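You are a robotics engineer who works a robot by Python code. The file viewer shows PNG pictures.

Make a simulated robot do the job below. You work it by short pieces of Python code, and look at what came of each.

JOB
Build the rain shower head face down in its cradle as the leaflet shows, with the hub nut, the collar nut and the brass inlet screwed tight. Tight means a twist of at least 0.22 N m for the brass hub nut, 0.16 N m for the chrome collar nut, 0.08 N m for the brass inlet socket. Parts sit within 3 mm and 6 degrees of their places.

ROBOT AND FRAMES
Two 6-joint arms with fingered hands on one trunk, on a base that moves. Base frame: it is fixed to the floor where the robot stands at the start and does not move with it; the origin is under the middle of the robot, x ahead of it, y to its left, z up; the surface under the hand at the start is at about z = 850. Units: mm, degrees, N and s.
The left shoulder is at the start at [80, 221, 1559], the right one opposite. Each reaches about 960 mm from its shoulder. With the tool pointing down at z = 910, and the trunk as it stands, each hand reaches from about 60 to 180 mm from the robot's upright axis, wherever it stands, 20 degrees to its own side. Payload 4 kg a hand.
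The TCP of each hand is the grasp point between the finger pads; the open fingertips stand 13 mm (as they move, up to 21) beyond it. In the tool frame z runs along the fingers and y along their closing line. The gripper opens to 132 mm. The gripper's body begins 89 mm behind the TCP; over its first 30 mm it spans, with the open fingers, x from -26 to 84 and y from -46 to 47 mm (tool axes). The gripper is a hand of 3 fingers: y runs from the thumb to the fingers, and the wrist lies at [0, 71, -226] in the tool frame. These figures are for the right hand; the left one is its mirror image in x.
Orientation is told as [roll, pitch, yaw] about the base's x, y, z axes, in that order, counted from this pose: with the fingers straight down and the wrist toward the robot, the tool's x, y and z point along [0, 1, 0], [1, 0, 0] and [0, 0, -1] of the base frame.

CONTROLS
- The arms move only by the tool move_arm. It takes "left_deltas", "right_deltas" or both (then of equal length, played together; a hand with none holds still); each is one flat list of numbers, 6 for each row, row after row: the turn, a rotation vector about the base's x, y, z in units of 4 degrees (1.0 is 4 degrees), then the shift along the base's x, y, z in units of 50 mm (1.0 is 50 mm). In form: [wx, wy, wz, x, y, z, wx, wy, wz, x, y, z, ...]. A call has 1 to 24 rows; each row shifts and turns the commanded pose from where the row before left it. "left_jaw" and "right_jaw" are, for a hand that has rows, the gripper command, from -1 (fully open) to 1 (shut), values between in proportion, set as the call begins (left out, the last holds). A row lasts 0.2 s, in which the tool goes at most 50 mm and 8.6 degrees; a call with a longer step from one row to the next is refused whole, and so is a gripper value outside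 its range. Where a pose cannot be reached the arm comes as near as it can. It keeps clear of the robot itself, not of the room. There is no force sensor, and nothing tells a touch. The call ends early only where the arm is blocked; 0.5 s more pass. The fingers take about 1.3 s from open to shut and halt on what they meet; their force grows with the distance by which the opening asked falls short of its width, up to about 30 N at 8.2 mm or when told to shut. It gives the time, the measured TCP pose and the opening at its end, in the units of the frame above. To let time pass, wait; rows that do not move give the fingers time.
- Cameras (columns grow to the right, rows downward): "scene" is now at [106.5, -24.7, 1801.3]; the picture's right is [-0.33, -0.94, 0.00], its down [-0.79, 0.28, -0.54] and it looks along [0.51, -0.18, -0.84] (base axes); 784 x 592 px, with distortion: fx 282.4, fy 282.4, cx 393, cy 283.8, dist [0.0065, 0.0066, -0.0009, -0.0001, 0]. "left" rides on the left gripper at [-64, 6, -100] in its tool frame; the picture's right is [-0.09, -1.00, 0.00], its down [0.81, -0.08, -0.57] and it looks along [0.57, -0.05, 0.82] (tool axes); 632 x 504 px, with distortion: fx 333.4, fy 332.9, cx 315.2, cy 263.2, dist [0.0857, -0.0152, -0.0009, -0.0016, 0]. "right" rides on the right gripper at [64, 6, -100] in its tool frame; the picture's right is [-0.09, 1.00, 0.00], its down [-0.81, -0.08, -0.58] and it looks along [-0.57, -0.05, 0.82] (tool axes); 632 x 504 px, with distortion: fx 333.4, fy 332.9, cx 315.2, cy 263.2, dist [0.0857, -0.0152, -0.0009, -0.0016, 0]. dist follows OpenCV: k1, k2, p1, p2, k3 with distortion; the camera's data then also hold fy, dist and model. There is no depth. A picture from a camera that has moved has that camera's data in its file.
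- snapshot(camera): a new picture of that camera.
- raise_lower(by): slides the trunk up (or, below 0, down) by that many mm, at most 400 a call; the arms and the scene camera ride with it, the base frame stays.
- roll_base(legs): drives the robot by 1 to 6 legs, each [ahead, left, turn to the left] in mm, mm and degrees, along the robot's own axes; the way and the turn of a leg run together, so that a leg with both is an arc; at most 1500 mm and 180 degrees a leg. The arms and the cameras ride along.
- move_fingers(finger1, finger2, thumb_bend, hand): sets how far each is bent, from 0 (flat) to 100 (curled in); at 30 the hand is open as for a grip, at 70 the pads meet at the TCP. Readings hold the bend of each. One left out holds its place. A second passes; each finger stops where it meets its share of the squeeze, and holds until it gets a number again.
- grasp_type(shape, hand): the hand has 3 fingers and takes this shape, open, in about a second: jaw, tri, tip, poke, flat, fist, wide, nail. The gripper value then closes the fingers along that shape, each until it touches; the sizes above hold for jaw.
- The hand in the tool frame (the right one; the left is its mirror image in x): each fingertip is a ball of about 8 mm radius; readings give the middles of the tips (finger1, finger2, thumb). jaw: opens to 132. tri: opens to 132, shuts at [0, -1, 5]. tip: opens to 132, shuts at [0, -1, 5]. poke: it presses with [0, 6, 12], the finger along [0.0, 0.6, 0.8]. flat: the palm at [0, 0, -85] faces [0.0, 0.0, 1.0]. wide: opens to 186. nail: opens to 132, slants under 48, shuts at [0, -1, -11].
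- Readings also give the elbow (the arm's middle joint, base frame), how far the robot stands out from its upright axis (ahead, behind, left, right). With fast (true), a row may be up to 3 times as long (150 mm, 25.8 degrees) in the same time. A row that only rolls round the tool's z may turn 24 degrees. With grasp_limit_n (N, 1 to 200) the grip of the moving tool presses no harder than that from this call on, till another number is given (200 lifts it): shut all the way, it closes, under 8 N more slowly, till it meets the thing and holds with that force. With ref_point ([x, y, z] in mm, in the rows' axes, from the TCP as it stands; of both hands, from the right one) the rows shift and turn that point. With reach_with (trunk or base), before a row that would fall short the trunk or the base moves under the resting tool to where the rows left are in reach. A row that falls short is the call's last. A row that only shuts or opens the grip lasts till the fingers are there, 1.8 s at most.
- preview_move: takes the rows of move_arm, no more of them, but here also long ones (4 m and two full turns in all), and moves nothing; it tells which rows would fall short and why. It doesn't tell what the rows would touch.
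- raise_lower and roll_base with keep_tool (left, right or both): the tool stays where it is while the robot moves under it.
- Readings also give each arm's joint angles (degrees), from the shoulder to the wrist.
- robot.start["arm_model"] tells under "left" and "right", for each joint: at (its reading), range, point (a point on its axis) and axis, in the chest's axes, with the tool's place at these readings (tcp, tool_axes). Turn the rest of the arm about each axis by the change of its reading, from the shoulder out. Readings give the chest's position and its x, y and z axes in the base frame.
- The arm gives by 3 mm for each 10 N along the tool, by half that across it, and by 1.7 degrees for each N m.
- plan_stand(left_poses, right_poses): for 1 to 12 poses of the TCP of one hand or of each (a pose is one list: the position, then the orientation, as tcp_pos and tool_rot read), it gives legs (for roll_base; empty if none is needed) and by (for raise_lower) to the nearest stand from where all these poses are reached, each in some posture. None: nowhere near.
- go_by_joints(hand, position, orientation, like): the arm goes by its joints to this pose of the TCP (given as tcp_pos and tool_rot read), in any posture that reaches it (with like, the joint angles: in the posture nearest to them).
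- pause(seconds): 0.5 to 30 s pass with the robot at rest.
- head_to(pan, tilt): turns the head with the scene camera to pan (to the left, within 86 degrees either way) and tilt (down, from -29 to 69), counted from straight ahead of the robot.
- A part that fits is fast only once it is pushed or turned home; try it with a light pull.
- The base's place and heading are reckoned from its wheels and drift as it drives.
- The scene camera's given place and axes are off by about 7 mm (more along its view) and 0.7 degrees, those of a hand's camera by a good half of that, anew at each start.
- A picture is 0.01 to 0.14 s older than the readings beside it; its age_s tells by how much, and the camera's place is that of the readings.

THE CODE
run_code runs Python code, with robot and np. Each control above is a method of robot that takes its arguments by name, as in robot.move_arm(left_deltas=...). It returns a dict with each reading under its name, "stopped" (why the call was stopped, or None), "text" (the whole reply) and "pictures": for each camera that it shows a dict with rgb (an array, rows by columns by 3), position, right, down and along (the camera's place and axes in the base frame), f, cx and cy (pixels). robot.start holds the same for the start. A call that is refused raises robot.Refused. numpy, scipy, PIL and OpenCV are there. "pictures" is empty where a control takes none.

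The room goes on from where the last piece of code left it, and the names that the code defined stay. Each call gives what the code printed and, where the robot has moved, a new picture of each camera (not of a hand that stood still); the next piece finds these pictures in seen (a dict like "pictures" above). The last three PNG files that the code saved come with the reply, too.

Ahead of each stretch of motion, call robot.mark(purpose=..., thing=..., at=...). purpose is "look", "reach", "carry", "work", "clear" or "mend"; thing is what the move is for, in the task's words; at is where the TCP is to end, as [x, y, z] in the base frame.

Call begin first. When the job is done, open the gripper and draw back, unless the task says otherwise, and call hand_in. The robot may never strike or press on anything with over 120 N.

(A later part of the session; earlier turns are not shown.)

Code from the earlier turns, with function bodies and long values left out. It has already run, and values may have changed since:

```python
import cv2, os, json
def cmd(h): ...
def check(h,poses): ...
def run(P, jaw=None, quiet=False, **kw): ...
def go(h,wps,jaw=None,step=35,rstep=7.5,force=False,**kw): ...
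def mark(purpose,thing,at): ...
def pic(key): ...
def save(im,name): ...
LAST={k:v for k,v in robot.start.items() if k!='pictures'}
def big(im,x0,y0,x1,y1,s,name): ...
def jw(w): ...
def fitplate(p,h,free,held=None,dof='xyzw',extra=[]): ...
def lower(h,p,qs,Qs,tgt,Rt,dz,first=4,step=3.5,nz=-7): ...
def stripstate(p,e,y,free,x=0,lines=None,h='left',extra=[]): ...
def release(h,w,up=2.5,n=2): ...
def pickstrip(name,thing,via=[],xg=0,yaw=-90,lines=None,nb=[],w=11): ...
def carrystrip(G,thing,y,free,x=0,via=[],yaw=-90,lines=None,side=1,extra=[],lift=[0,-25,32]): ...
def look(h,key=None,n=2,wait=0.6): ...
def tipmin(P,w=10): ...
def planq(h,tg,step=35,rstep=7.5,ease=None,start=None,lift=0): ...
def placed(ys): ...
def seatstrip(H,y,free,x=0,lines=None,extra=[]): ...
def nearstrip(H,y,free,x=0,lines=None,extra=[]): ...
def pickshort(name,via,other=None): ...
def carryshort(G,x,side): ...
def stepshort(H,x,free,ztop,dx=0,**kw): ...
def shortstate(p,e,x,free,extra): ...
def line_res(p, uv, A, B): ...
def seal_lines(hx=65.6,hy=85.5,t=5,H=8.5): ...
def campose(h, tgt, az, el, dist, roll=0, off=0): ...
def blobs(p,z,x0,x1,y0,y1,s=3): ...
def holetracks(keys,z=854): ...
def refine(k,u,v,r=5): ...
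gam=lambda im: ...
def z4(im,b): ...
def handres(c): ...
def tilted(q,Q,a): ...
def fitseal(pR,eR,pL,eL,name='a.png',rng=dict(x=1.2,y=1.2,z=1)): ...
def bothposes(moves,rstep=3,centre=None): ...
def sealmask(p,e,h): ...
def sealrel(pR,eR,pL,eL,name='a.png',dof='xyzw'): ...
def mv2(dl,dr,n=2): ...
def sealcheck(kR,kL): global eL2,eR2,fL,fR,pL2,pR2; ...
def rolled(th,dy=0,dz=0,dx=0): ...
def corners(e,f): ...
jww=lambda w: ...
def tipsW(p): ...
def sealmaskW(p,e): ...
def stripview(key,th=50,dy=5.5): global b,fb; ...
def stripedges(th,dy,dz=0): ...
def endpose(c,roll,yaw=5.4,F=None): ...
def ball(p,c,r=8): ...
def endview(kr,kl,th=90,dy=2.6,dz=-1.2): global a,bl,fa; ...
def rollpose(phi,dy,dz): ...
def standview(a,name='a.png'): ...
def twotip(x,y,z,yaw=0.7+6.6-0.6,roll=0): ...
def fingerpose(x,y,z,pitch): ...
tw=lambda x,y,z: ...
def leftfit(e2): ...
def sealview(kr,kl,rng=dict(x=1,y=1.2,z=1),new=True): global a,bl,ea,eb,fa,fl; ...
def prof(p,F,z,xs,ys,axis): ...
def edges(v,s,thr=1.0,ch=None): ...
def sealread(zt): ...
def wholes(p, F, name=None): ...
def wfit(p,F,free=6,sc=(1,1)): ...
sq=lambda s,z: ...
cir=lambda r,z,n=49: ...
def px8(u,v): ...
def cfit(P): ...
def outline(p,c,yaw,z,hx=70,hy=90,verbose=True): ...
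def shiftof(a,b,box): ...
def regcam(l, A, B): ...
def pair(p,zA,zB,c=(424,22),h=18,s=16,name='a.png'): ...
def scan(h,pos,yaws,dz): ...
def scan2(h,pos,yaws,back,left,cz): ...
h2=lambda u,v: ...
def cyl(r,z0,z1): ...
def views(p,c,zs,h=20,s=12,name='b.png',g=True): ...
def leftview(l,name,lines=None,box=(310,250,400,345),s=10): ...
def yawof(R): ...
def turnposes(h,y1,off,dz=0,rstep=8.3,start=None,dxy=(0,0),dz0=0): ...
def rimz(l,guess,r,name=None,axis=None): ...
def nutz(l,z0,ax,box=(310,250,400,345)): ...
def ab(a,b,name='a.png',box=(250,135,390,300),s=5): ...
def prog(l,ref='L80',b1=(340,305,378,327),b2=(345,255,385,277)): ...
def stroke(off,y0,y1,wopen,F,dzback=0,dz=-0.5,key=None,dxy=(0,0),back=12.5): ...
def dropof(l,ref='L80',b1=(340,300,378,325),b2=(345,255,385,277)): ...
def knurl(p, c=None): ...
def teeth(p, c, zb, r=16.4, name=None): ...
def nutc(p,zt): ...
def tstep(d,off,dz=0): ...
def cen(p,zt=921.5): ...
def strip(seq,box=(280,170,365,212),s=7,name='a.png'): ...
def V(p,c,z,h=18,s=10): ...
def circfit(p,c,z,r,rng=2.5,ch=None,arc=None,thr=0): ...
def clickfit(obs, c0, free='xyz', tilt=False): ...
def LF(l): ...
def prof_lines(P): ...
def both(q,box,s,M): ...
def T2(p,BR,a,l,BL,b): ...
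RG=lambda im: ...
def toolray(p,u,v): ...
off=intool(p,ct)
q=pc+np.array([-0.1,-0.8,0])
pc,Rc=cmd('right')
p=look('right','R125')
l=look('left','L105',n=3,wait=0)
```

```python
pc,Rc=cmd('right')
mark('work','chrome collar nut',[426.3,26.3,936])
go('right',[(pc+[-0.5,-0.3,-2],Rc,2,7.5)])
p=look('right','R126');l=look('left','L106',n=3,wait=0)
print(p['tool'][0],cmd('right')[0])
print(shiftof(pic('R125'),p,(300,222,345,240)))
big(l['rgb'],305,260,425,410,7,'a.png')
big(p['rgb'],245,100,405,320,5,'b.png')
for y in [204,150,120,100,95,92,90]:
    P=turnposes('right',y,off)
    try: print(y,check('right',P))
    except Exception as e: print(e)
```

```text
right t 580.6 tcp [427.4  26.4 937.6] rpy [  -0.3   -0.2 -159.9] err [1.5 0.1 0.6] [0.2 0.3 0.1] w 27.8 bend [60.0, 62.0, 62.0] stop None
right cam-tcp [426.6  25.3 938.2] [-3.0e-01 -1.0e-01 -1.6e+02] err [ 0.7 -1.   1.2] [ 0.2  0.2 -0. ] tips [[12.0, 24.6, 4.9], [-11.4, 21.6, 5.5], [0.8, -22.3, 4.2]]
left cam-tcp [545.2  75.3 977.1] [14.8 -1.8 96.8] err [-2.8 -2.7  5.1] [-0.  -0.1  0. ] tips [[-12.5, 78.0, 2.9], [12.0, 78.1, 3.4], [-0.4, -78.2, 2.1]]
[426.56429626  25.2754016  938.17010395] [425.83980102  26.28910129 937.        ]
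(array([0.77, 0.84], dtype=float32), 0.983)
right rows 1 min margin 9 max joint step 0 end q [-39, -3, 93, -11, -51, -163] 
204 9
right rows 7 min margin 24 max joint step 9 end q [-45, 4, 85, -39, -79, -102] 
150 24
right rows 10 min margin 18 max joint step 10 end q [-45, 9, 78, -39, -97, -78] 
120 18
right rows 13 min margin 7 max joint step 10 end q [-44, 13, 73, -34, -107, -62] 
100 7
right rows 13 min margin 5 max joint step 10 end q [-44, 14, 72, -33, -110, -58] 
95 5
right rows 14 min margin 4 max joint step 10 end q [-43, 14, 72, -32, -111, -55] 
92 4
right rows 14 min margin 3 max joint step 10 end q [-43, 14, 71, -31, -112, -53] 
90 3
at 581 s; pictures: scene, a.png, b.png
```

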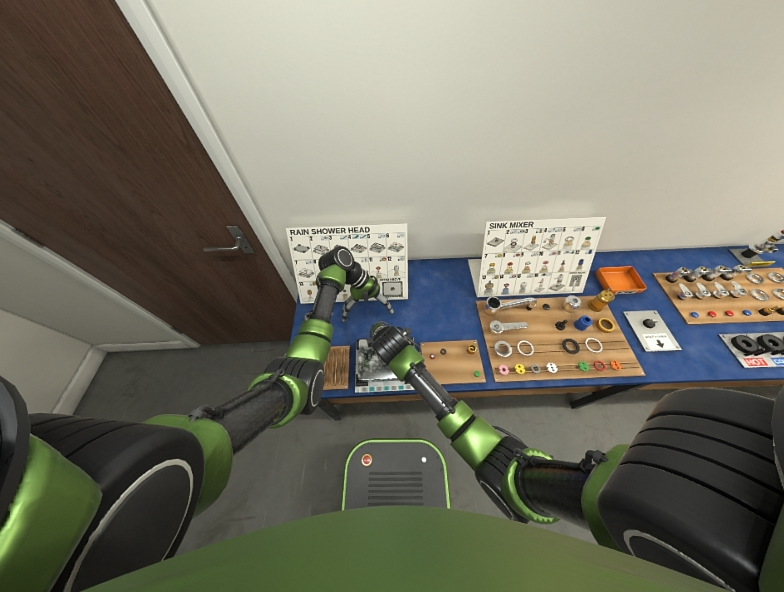

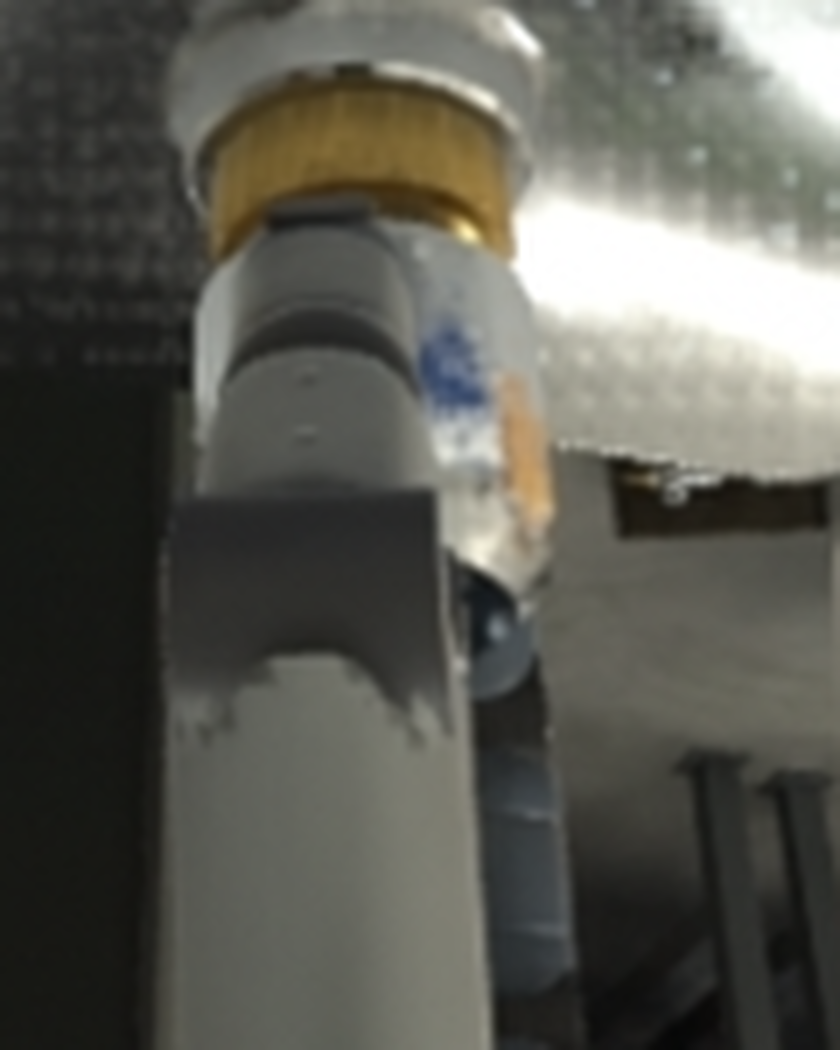

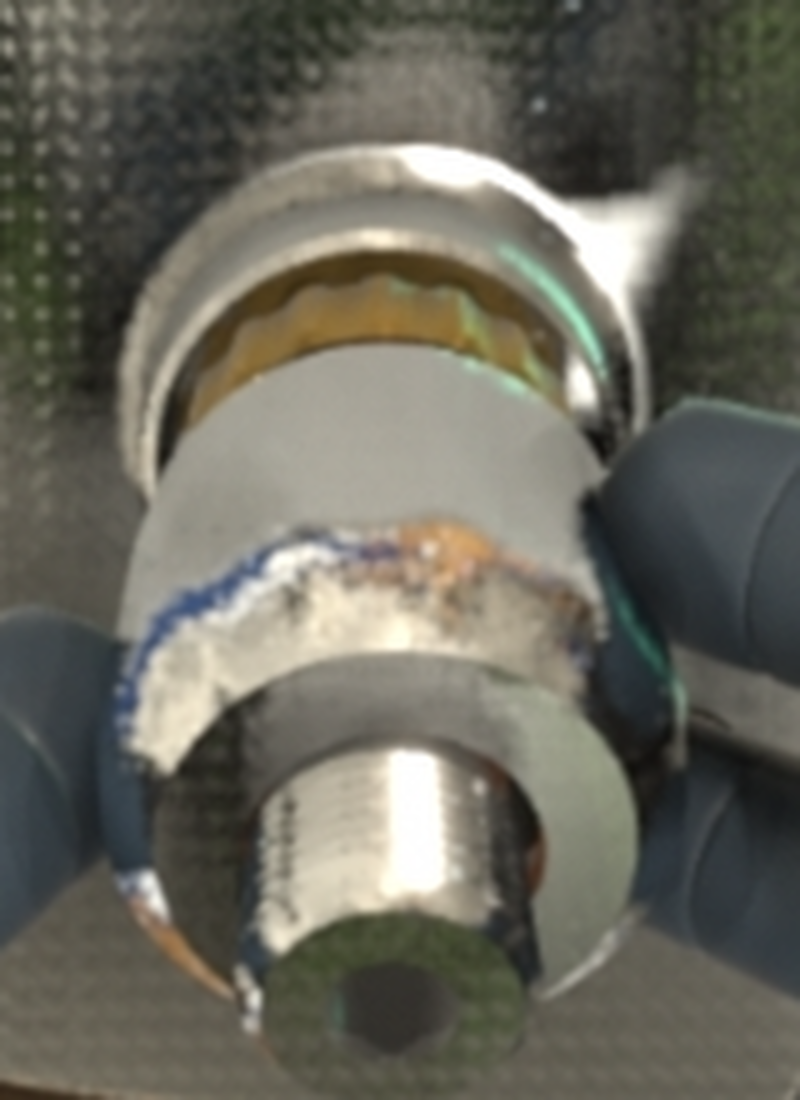

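```python
offc=np.array([1.0,3.0,0])
mark('work','chrome collar nut',[429,20,937])
P=turnposes('right',95,offc,dz=-0.3);run({'right':P})
p=look('right','R127');l=look('left','L107',n=3,wait=0)
print(p['tool'][0],cmd('right')[0])
big(l['rgb'],305,260,425,410,7,'a.png')
big(p['rgb'],245,100,405,340,4,'b.png')
```

```text
right t 584.2 tcp [427.   22.  936.2] rpy [-0.6 -0.2 95.1] err [ 2.3  0.6 -0.5] [ 0.3 -0.6  0.1] w 27.8 bend [61.0, 62.0, 62.0] stop None
right cam-tcp [428.4  21.6 935.4] [-0.1 -0.2 94.9] err [ 3.8  0.2 -1.3] [ 0.2 -0.  -0.1] tips [[11.6, 22.2, 5.1], [-11.9, 19.7, 4.9], [0.0, -22.5, 4.2]]
left cam-tcp [545.6  75.9 976.7] [14.8 -1.8 96.8] err [-2.4 -2.1  4.7] [-0.  -0.1  0. ] tips [[-12.5, 78.0, 2.9], [12.0, 78.1, 3.4], [-0.4, -78.2, 2.1]]
[428.4410946   21.57742523 935.44659103] [424.62040523  21.42191989 936.7       ]
at 585 s; pictures: scene, right, a.png, b.png
```

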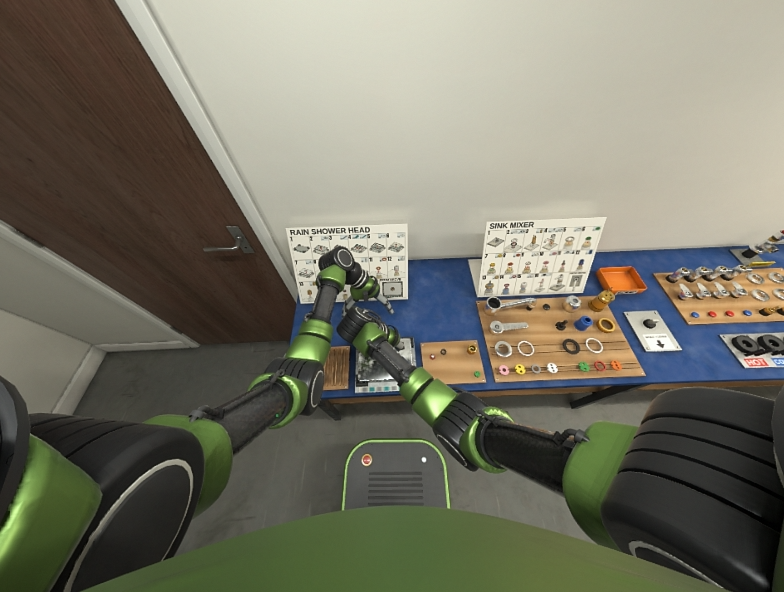

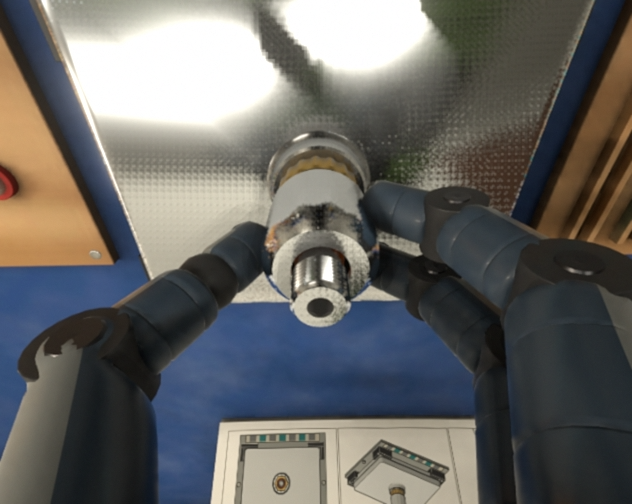

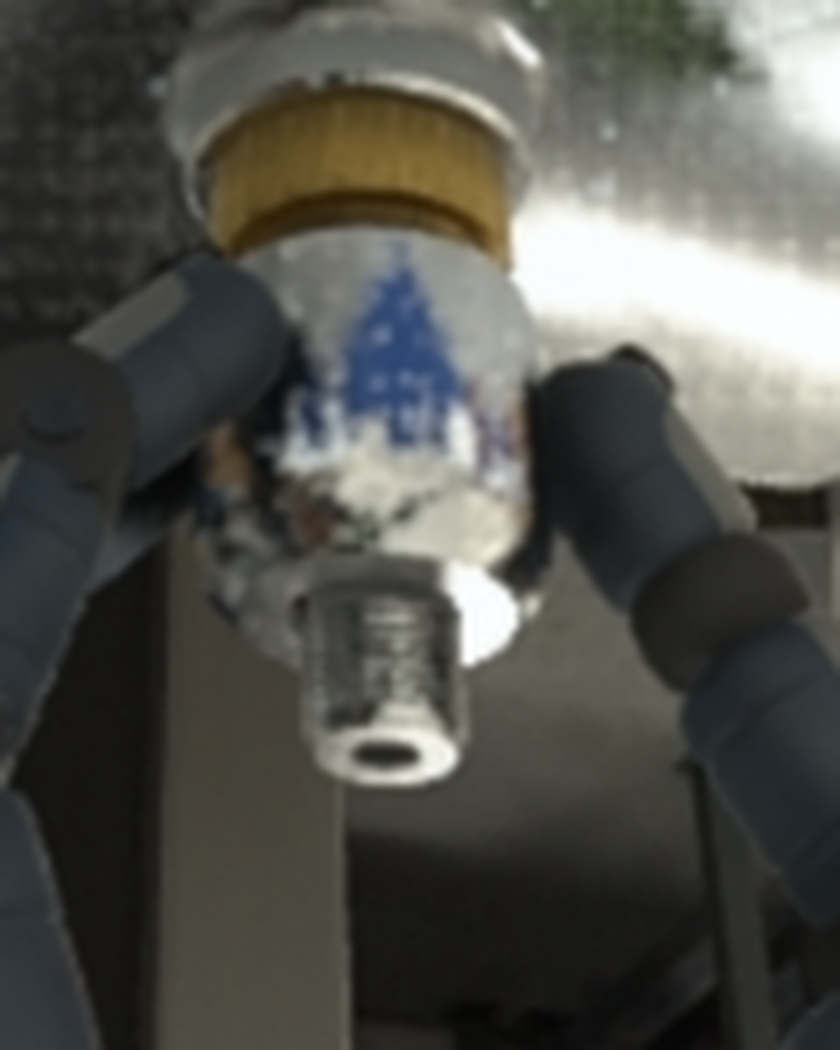

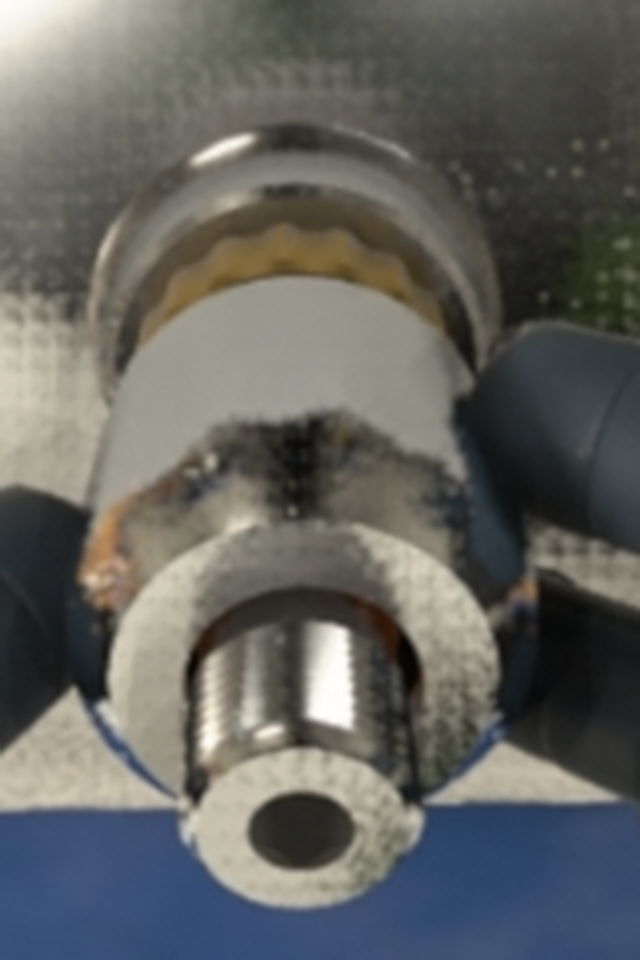

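```python
def stroke(off,y0,y1,wopen,F,dzback=0,dz=-0.5,key=None,dxy=(0,0),back=12.5):
    pc,Rc=cmd('right')
    run({'right':[(pc,Rc)]},{'right':jw(wopen)},quiet=True)
    P=turnposes('right',y0,off,dz=dzback,dxy=dxy,rstep=back);run({'right':P},quiet=True,fast=back>8.5)
    pc,Rc=cmd('right')
    run({'right':[(pc,Rc)]},{'right':1},quiet=True,grasp_limit_n=F)
    a=look('right',key+'a',n=1,wait=0)
    P=turnposes('right',y1,off,dz=dz);run({'right':P},quiet=True)
    assert LAST['stopped'] is None,LAST['stopped']
    b=look('right',key+'b',n=1,wait=0);l=look('left',key+'l',n=3,wait=0)
    return a,b,l
def brass(l,cols=(353,362),rows=(262,305)):
    a=l['rgb'][rows[0]:rows[1],cols[0]:cols[1]].astype(float).mean(1)
    g=(a[:,0]-a[:,2])/(a.sum(1)+10)
    g=cv2.resize(g[:,None].astype(np.float32),(1,len(g)*10),interpolation=cv2.INTER_CUBIC)[:,0]
    i=np.where(g>0.13)[0]
    return round(rows[0]+i[0]/10,2),round(rows[0]+i[-1]/10,2),round((i[-1]-i[0])/10/1.12,2)
print(brass(pic('L107')))
mark('work','chrome collar nut',[426,22,936])
a,b,l=stroke(offc,202,95,46,12,dzback=0.5,dz=-0.45,key='C2')
print(brass(l))
big(l['rgb'],305,260,425,410,7,'a.png')
save(np.hstack([cv2.resize(x['rgb'][100:340,225:425],None,fx=3,fy=3,interpolation=cv2.INTER_CUBIC) for x in (a,b)]),'b.png')
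```

```text
(np.float64(272.6), np.float64(291.8), np.float64(17.14))
right cam-tcp [426.9  24.2 935.4] [ 1.000e-01 -4.000e-01 -1.583e+02] err [ 1.1 -2.2 -1.8] [-0.2  0.4 -0.3] tips [[11.9, 24.9, 4.5], [-11.8, 21.7, 5.2], [-0.5, -22.5, 2.6]]
right cam-tcp [426.7  20.4 934.5] [ 0.2 -0.3 94.7] err [ 2.1 -1.  -2.2] [ 0.3  0.2 -0.3] tips [[11.9, 24.9, 4.5], [-11.8, 21.7, 5.2], [-0.5, -22.5, 2.6]]
left cam-tcp [545.9  75.5 976.7] [14.8 -1.8 96.8] err [-2.1 -2.5  4.7] [-0.  -0.1  0. ] tips [[-12.5, 78.0, 2.9], [12.0, 78.1, 3.4], [-0.4, -78.2, 2.1]]
(np.float64(272.4), np.float64(290.9), np.float64(16.52))
at 594 s; pictures: scene, a.png, b.png
```

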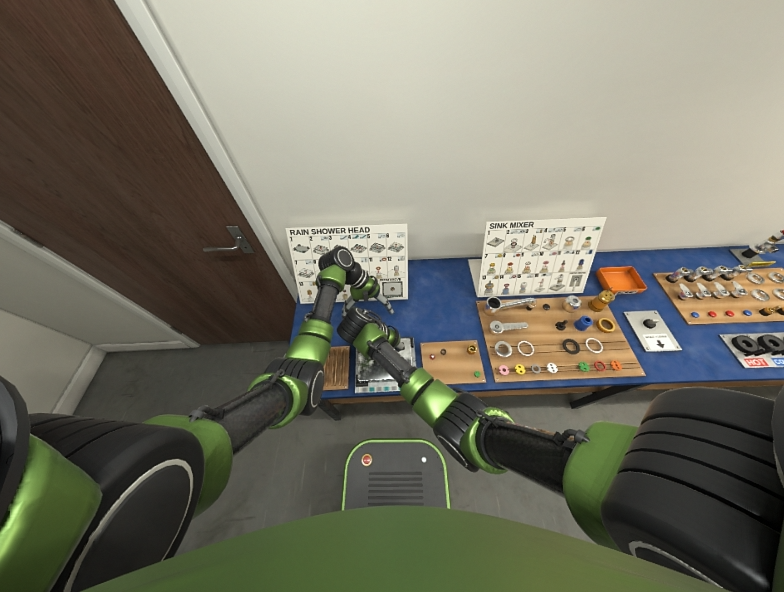

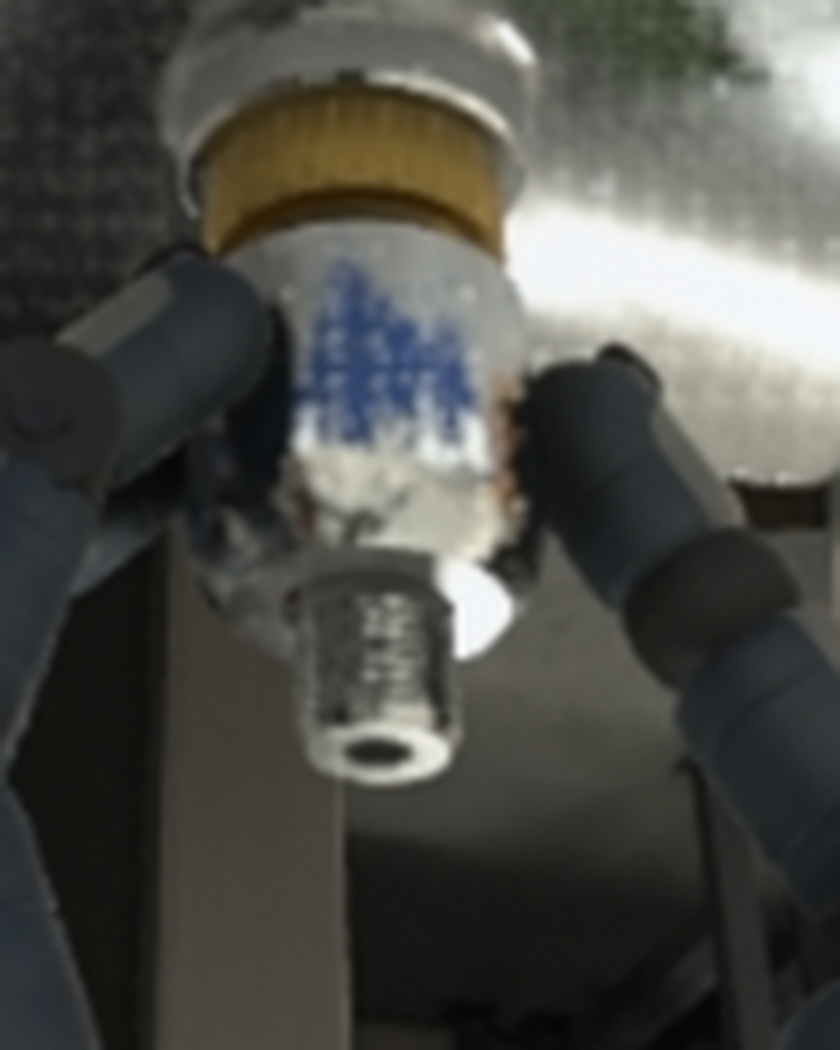

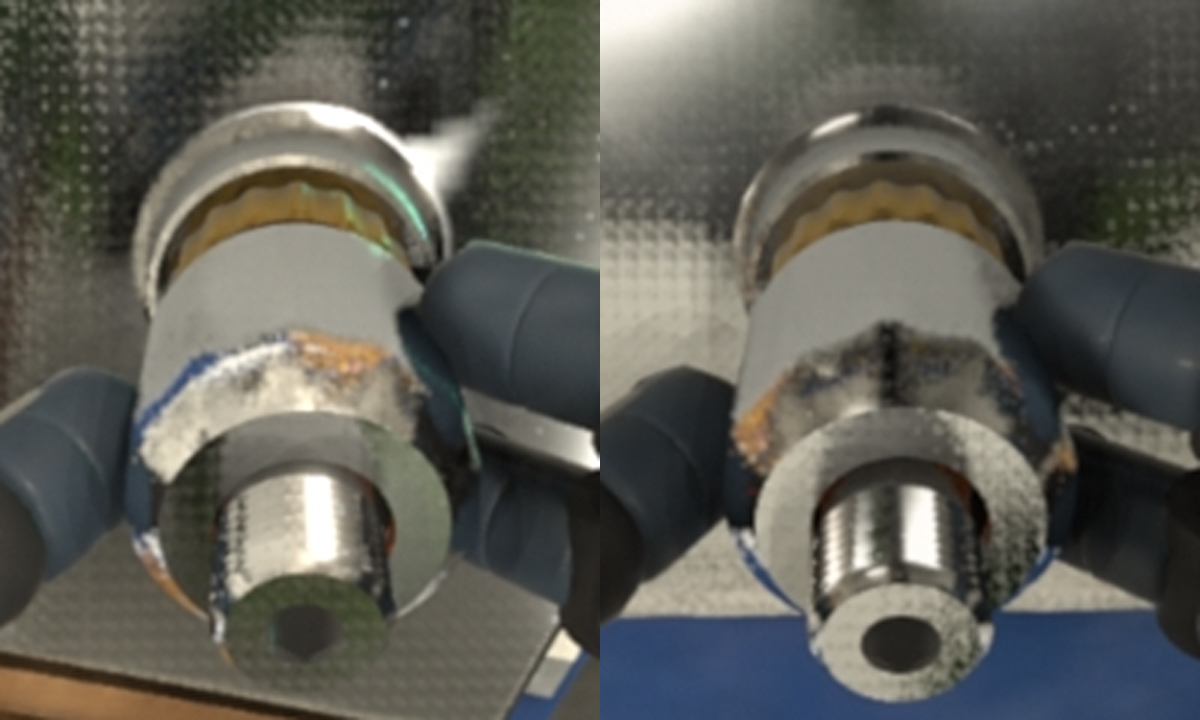

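```python
mark('work','chrome collar nut',[426,22,935])
for k in (3,4,5):
    a,b,l=stroke(offc,202,95,46,13,dzback=0.3,dz=-0.45,key='C%d'%k)
    print(k,brass(l))
big(l['rgb'],305,260,425,410,7,'a.png')
save(np.hstack([cv2.resize(x['rgb'][100:340,225:425],None,fx=3,fy=3,interpolation=cv2.INTER_CUBIC) for x in (a,b)]),'b.png')
```

```text
right cam-tcp [427.8  26.1 935.9] [  -0.    0. -158.] err [ 2.1 -0.3 -1.1] [ 0. -0.  0.] tips [[12.5, 27.4, 5.0], [-11.5, 26.0, 5.4], [-0.2, -20.5, 2.5]]
right cam-tcp [427.5  19.3 935.8] [ 0.  -0.  94.7] err [ 2.9 -2.1 -0.8] [ 0.   0.  -0.3] tips [[11.2, 26.1, 5.7], [-12.3, 24.5, 4.5], [-0.2, -20.5, 2.5]]
left cam-tcp [545.   77.2 978.6] [14.8 -1.8 96.7] err [-3.  -0.8  6.6] [ 0.  -0.1 -0. ] tips [[-12.5, 78.0, 2.9], [12.0, 78.1, 3.4], [-0.4, -78.2, 2.1]]
3 (np.float64(272.8), np.float64(290.5), np.float64(15.8))
right cam-tcp [425.7  25.8 936.9] [ 1.000e-01 -4.000e-01 -1.579e+02] err [-0.  -0.5 -0. ] [-0.2  0.4  0.1] tips [[12.3, 24.1, 5.1], [-12.2, 23.1, 5.2], [0.0, -22.1, 2.7]]
right cam-tcp [427.1  19.9 935.8] [-0.2 -0.2 94.8] err [ 2.5 -1.5 -0.7] [ 0.3 -0.1 -0.2] tips [[13.0, 22.9, 5.5], [-11.5, 22.3, 5.1], [0.0, -22.1, 2.7]]
left cam-tcp [545.4  77.5 978.6] [14.8 -1.8 96.7] err [-2.6 -0.5  6.6] [ 0.  -0.1 -0. ] tips [[-12.5, 78.0, 2.9], [12.0, 78.1, 3.4], [-0.4, -78.2, 2.1]]
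4 (np.float64(272.4), np.float64(289.7), np.float64(15.45))
right cam-tcp [427.   25.1 934.9] [ 1.000e-01 -3.000e-01 -1.583e+02] err [ 1.2 -1.3 -1.8] [-0.2  0.3 -0.3] tips [[12.0, 23.6, 5.1], [-12.2, 22.7, 4.8], [0.3, -22.7, 3.5]]
right cam-tcp [426.5  21.  934.3] [-0.  -0.1 94.9] err [ 1.9 -0.5 -2. ] [ 0.1  0.  -0.1] tips [[12.0, 22.7, 5.4], [-12.0, 21.6, 4.6], [0.1, -23.0, 3.0]]
left cam-tcp [545.1  77.7 978.6] [14.9 -1.7 96.8] err [-2.9 -0.3  6.6] [-0.1 -0.   0. ] tips [[-12.5, 78.0, 2.9], [12.0, 78.1, 3.4], [-0.4, -78.2, 2.1]]
5 (np.float64(273.5), np.float64(290.4), np.float64(15.09))
at 622 s; pictures: scene, a.png, b.png
```

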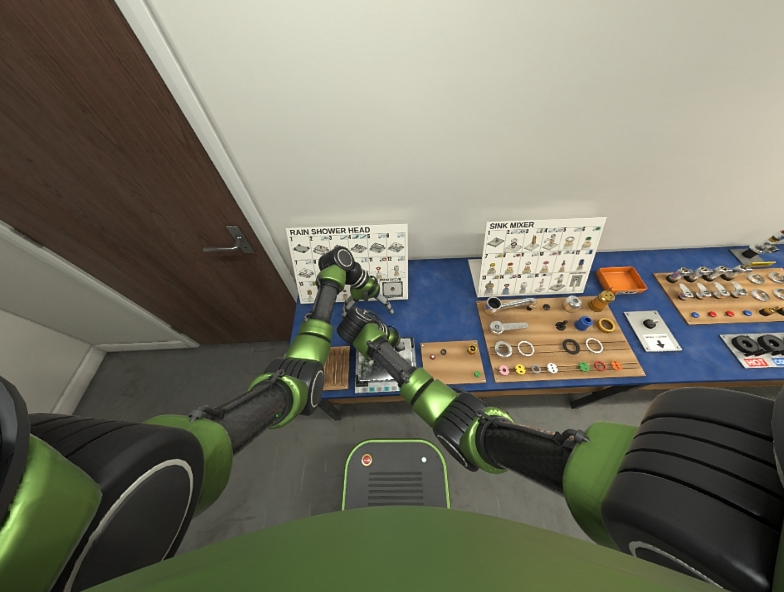

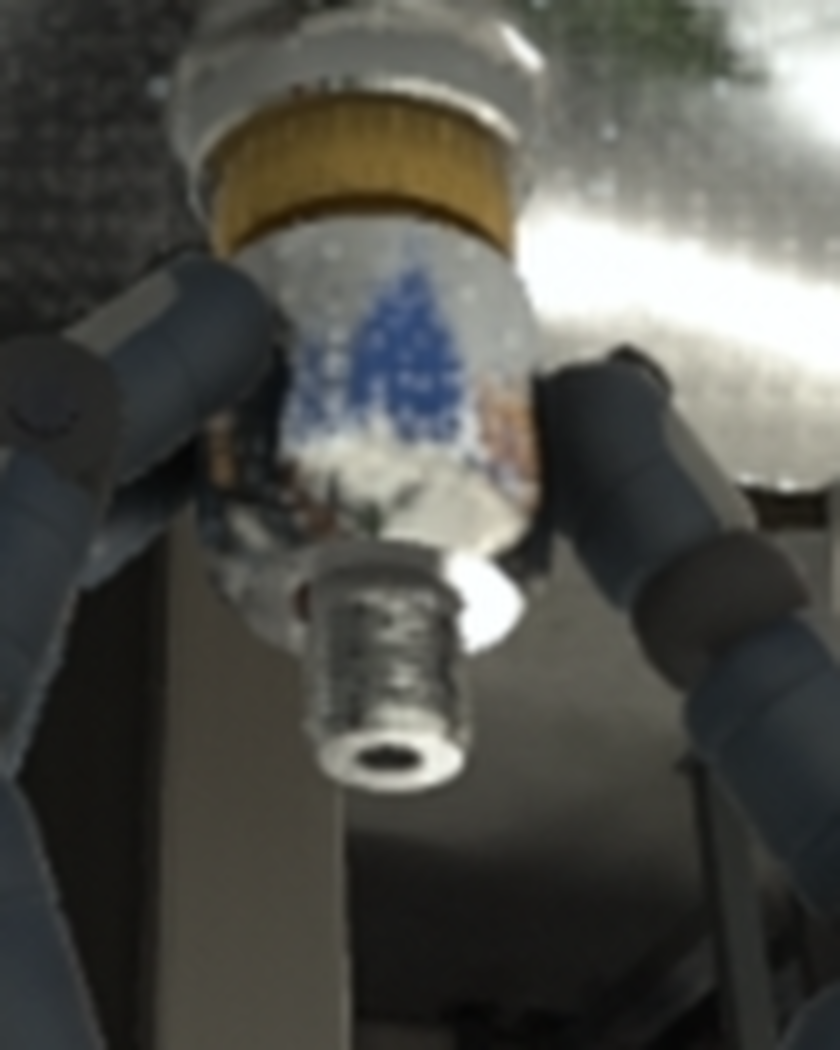

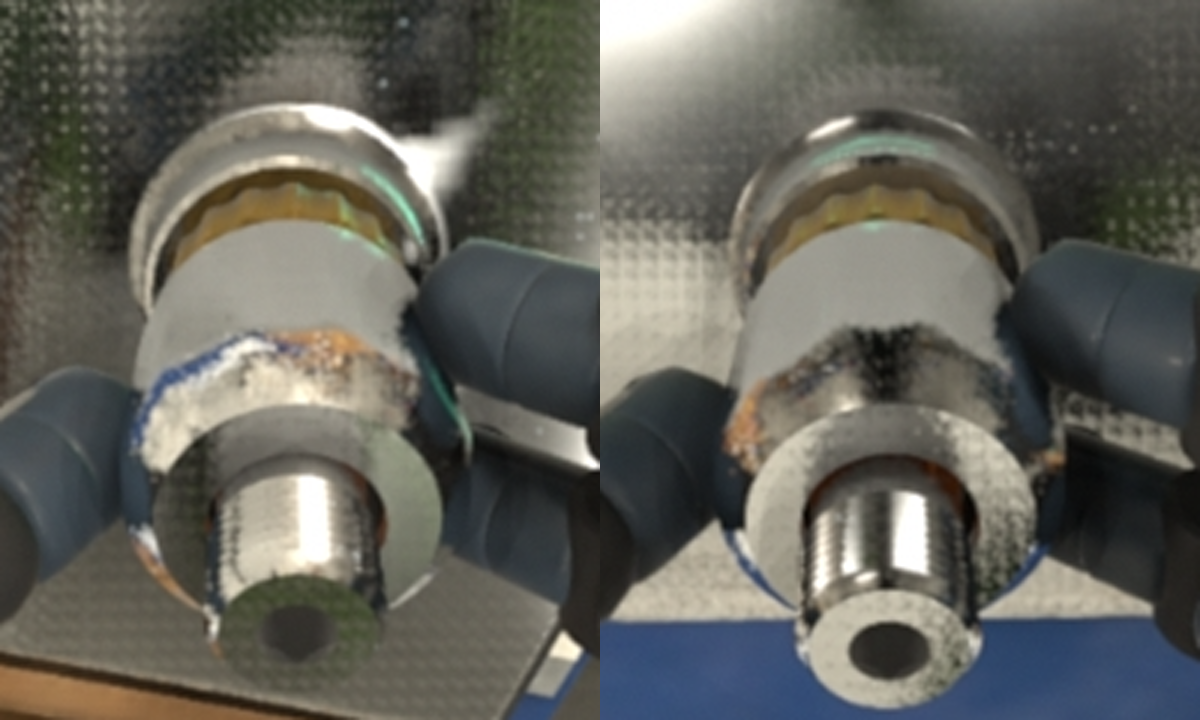

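```python
mark('work','chrome collar nut',[426,22,934])
prev=15.09
for k in (6,7,8):
    a,b,l=stroke(offc,202,95,46,14,dzback=0.1,dz=-0.45,key='C%d'%k)
    g=brass(l);print(k,g)
    if prev-g[2]<0.15: break
    prev=g[2]
big(l['rgb'],305,260,425,410,7,'a.png')
save(np.hstack([cv2.resize(x['rgb'][100:340,225:425],None,fx=3,fy=3,interpolation=cv2.INTER_CUBIC) for x in (a,b)]),'b.png')
```

```text
right cam-tcp [426.7  24.4 936.1] [  -0.    -0.3 -158.1] err [ 0.9 -2.  -0.3] [-0.1  0.3 -0.1] tips [[11.7, 24.2, 4.7], [-12.0, 22.2, 5.4], [-0.5, -21.0, 3.2]]
right cam-tcp [428.   21.4 934.7] [ 0.2 -0.4 95.2] err [ 3.4  0.  -1.2] [0.3 0.2 0.2] tips [[11.7, 24.2, 4.7], [-12.0, 22.2, 5.4], [-0.8, -21.6, 2.4]]
left cam-tcp [545.1  77.4 978.4] [14.9 -1.8 96.8] err [-2.9 -0.6  6.4] [-0.  0.  0.] tips [[-12.5, 78.0, 2.9], [12.0, 78.1, 3.4], [-0.4, -78.2, 2.1]]
6 (np.float64(272.4), np.float64(289.1), np.float64(14.91))
right cam-tcp [428.   24.3 934.3] [   0.2   -0.2 -158.1] err [ 2.2 -2.1 -1.8] [-0.2  0.1 -0.1] tips [[11.9, 24.3, 4.8], [-12.6, 23.3, 5.2], [-0.7, -22.2, 3.1]]
right cam-tcp [424.1  20.7 933.8] [-0.2  0.1 95. ] err [-0.5 -0.7 -1.8] [-0.1 -0.2 -0. ] tips [[11.9, 24.3, 4.8], [-12.6, 23.3, 5.2], [-0.2, -22.7, 4.0]]
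left cam-tcp [545.   77.8 978.5] [14.9 -1.7 96.8] err [-3.  -0.2  6.5] [-0.1 -0.   0.1] tips [[-12.5, 78.0, 2.9], [12.0, 78.1, 3.4], [-0.4, -78.2, 2.1]]
7 (np.float64(273.0), np.float64(289.2), np.float64(14.46))
right cam-tcp [428.5  25.5 934.5] [ 1.000e-01 -1.000e-01 -1.582e+02] err [ 2.7 -0.9 -1.2] [-0.1  0.  -0.2] tips [[12.5, 25.3, 4.4], [-12.0, 24.1, 4.9], [-0.1, -21.7, 3.9]]
right cam-tcp [425.4  19.8 934.7] [-0.3 -0.2 95.1] err [ 0.8 -1.6 -0.5] [ 0.2 -0.3  0.1] tips [[13.1, 23.9, 5.0], [-12.0, 23.2, 4.6], [-0.2, -21.2, 3.4]]
left cam-tcp [544.7  77.4 978.6] [14.9 -1.8 96.8] err [-3.3 -0.6  6.6] [-0.  -0.   0.1] tips [[-12.5, 78.0, 2.9], [12.0, 78.1, 3.4], [-0.4, -78.2, 2.1]]
8 (np.float64(272.2), np.float64(288.1), np.float64(14.2))
at 646 s; pictures: scene, a.png, b.png
```

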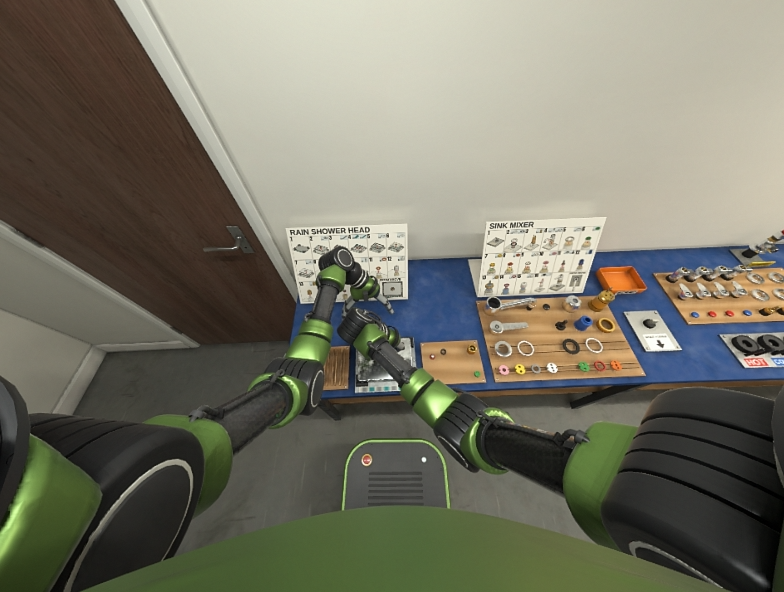

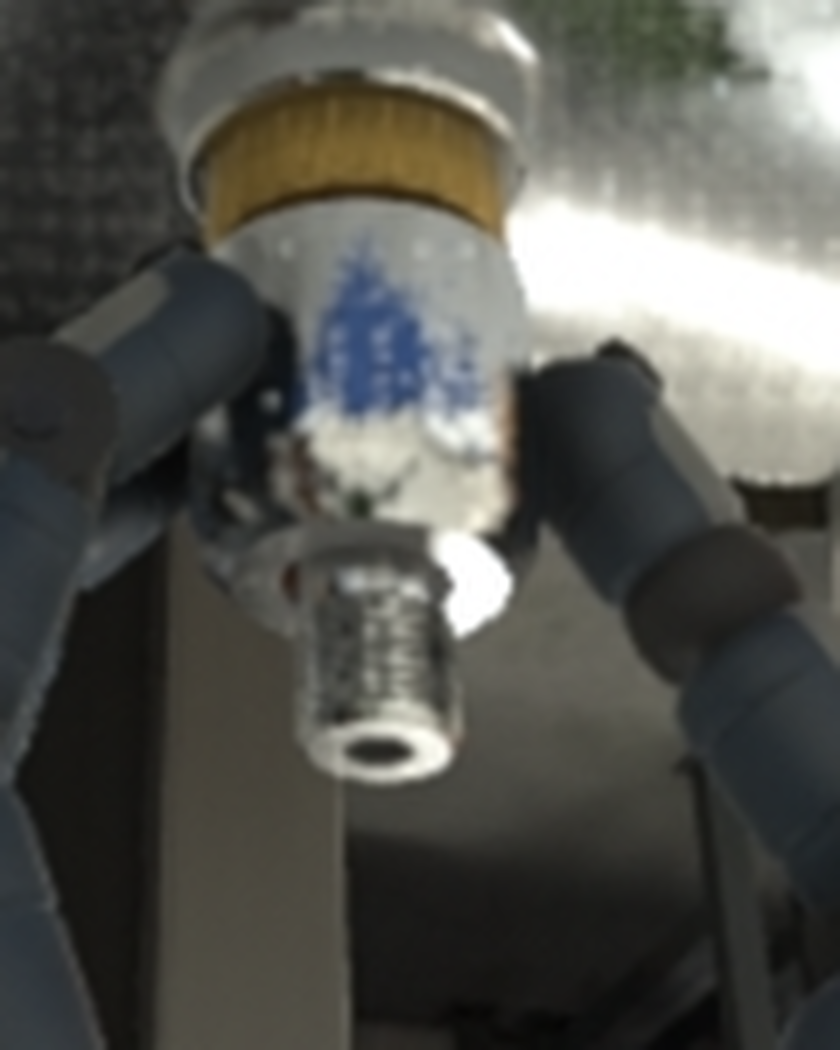

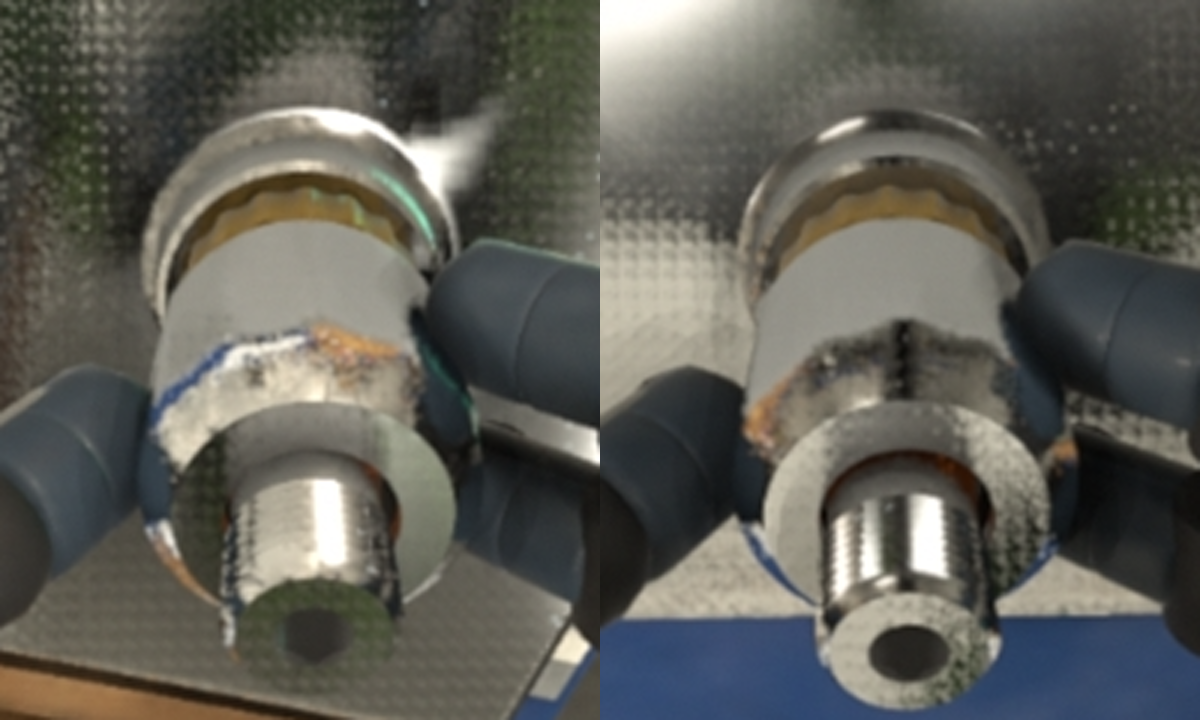

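```python
mark('work','chrome collar nut',[426,22,933])
a,b,l=stroke(offc,202,95,46,20,dzback=-0.3,dz=-0.4,key='C9')
print(brass(l))
def lstrip(keys,box=(335,262,385,380),s=6):
    return np.hstack([cv2.resize(np.ascontiguousarray(pic(k)['rgb'][box[1]:box[3],box[0]:box[2]]),None,fx=s,fy=s,interpolation=cv2.INTER_CUBIC) for k in keys])
save(lstrip(['C6l','C7l','C8l','C9l']),'a.png')
save(np.hstack([cv2.resize(x['rgb'][100:340,225:425],None,fx=3,fy=3,interpolation=cv2.INTER_CUBIC) for x in (a,b)]),'b.png')
```

```text
right cam-tcp [428.   25.3 934.1] [   0.2   -0.2 -157.8] err [ 2.2 -1.1 -0.9] [-0.2  0.1  0.2] tips [[11.5, 23.8, 5.6], [-12.1, 22.9, 5.1], [-0.2, -21.0, 3.8]]
right cam-tcp [426.6  20.2 934.3] [-0.   0.  94.9] err [ 1.9 -1.2 -0.2] [-0.  -0.  -0.1] tips [[11.5, 23.8, 5.6], [-12.1, 22.9, 5.1], [-0.2, -21.0, 3.8]]
left cam-tcp [544.9  77.9 978.6] [14.9 -1.7 96.8] err [-3.1 -0.1  6.6] [-0.1 -0.   0.1] tips [[-12.5, 78.0, 2.9], [12.0, 78.1, 3.4], [-0.4, -78.2, 2.1]]
(np.float64(271.7), np.float64(287.2), np.float64(13.84))
at 655 s; pictures: scene, a.png, b.png
```

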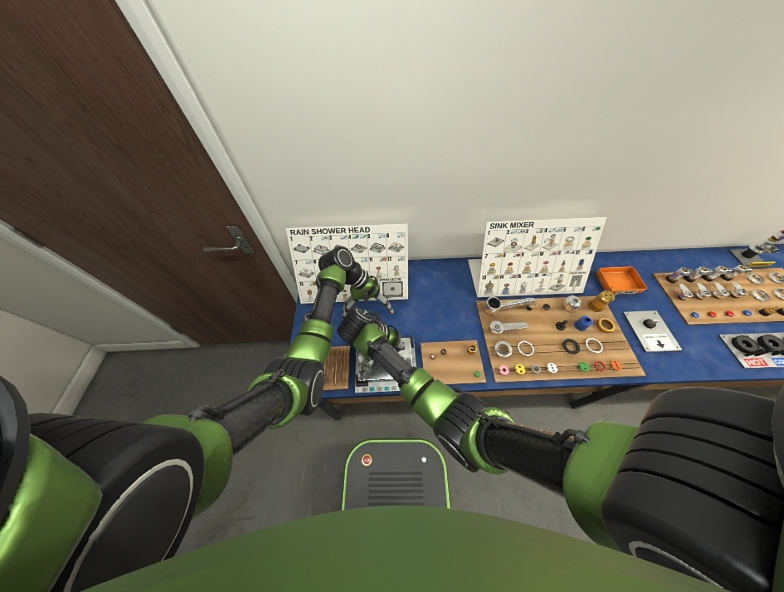

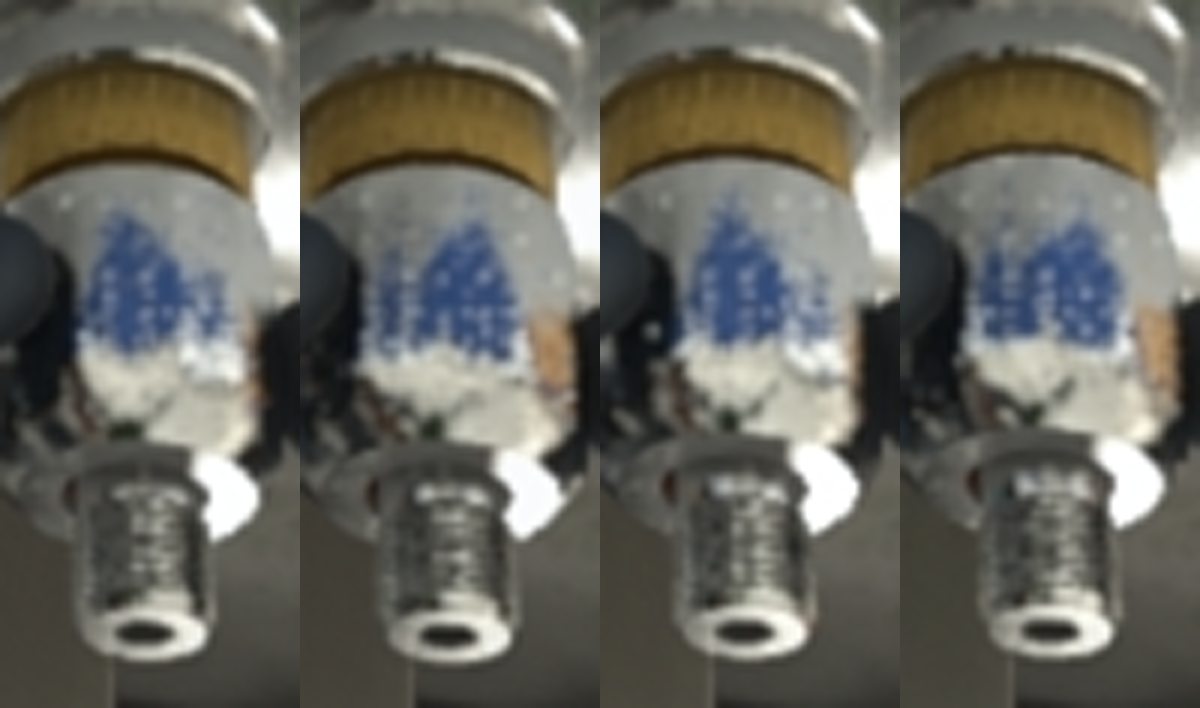

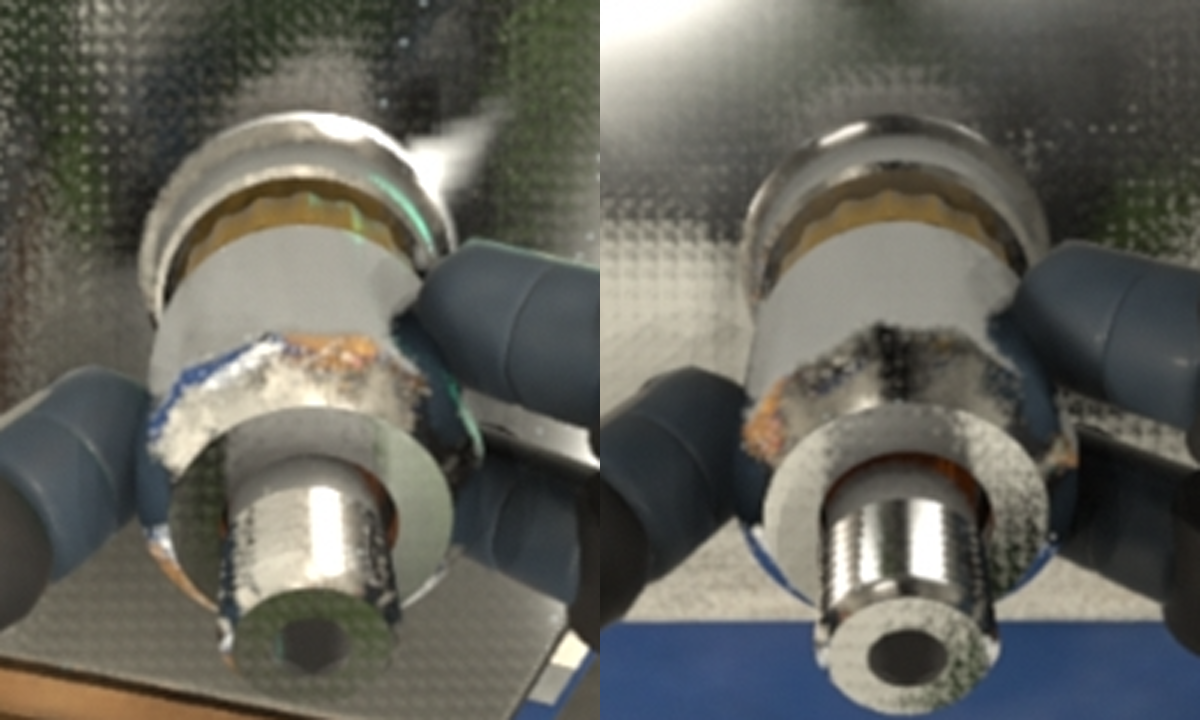

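```python
mark('work','chrome collar nut',[426,22,933])
a,b,l=stroke(offc,202,95,46,20,dzback=-0.2,dz=-0.4,key='C10')
print(brass(l))
save(lstrip(['C7l','C8l','C9l','C10l']),'a.png')
save(np.hstack([cv2.resize(x['rgb'][100:340,225:425],None,fx=3,fy=3,interpolation=cv2.INTER_CUBIC) for x in (a,b)]),'b.png')
```

```text
right cam-tcp [427.4  26.1 935.5] [  -0.2   -0.5 -158.3] err [ 1.7 -0.3  1.2] [ 0.   0.5 -0.3] tips [[12.2, 23.2, 5.2], [-12.5, 21.1, 4.6], [0.2, -22.7, 2.7]]
right cam-tcp [426.8  20.1 934.7] [-0.1 -0.3 95. ] err [ 2.1 -1.4  0.8] [ 0.3 -0.1 -0. ] tips [[12.6, 22.8, 5.4], [-12.3, 21.3, 5.0], [0.2, -22.7, 2.7]]
left cam-tcp [544.9  77.5 978.7] [14.9 -1.8 96.8] err [-3.1 -0.5  6.7] [-0.1 -0.   0.1] tips [[-12.5, 78.0, 2.9], [12.0, 78.1, 3.4], [-0.4, -78.2, 2.1]]
(np.float64(271.9), np.float64(286.9), np.float64(13.39))
at 664 s; pictures: scene, a.png, b.png
```

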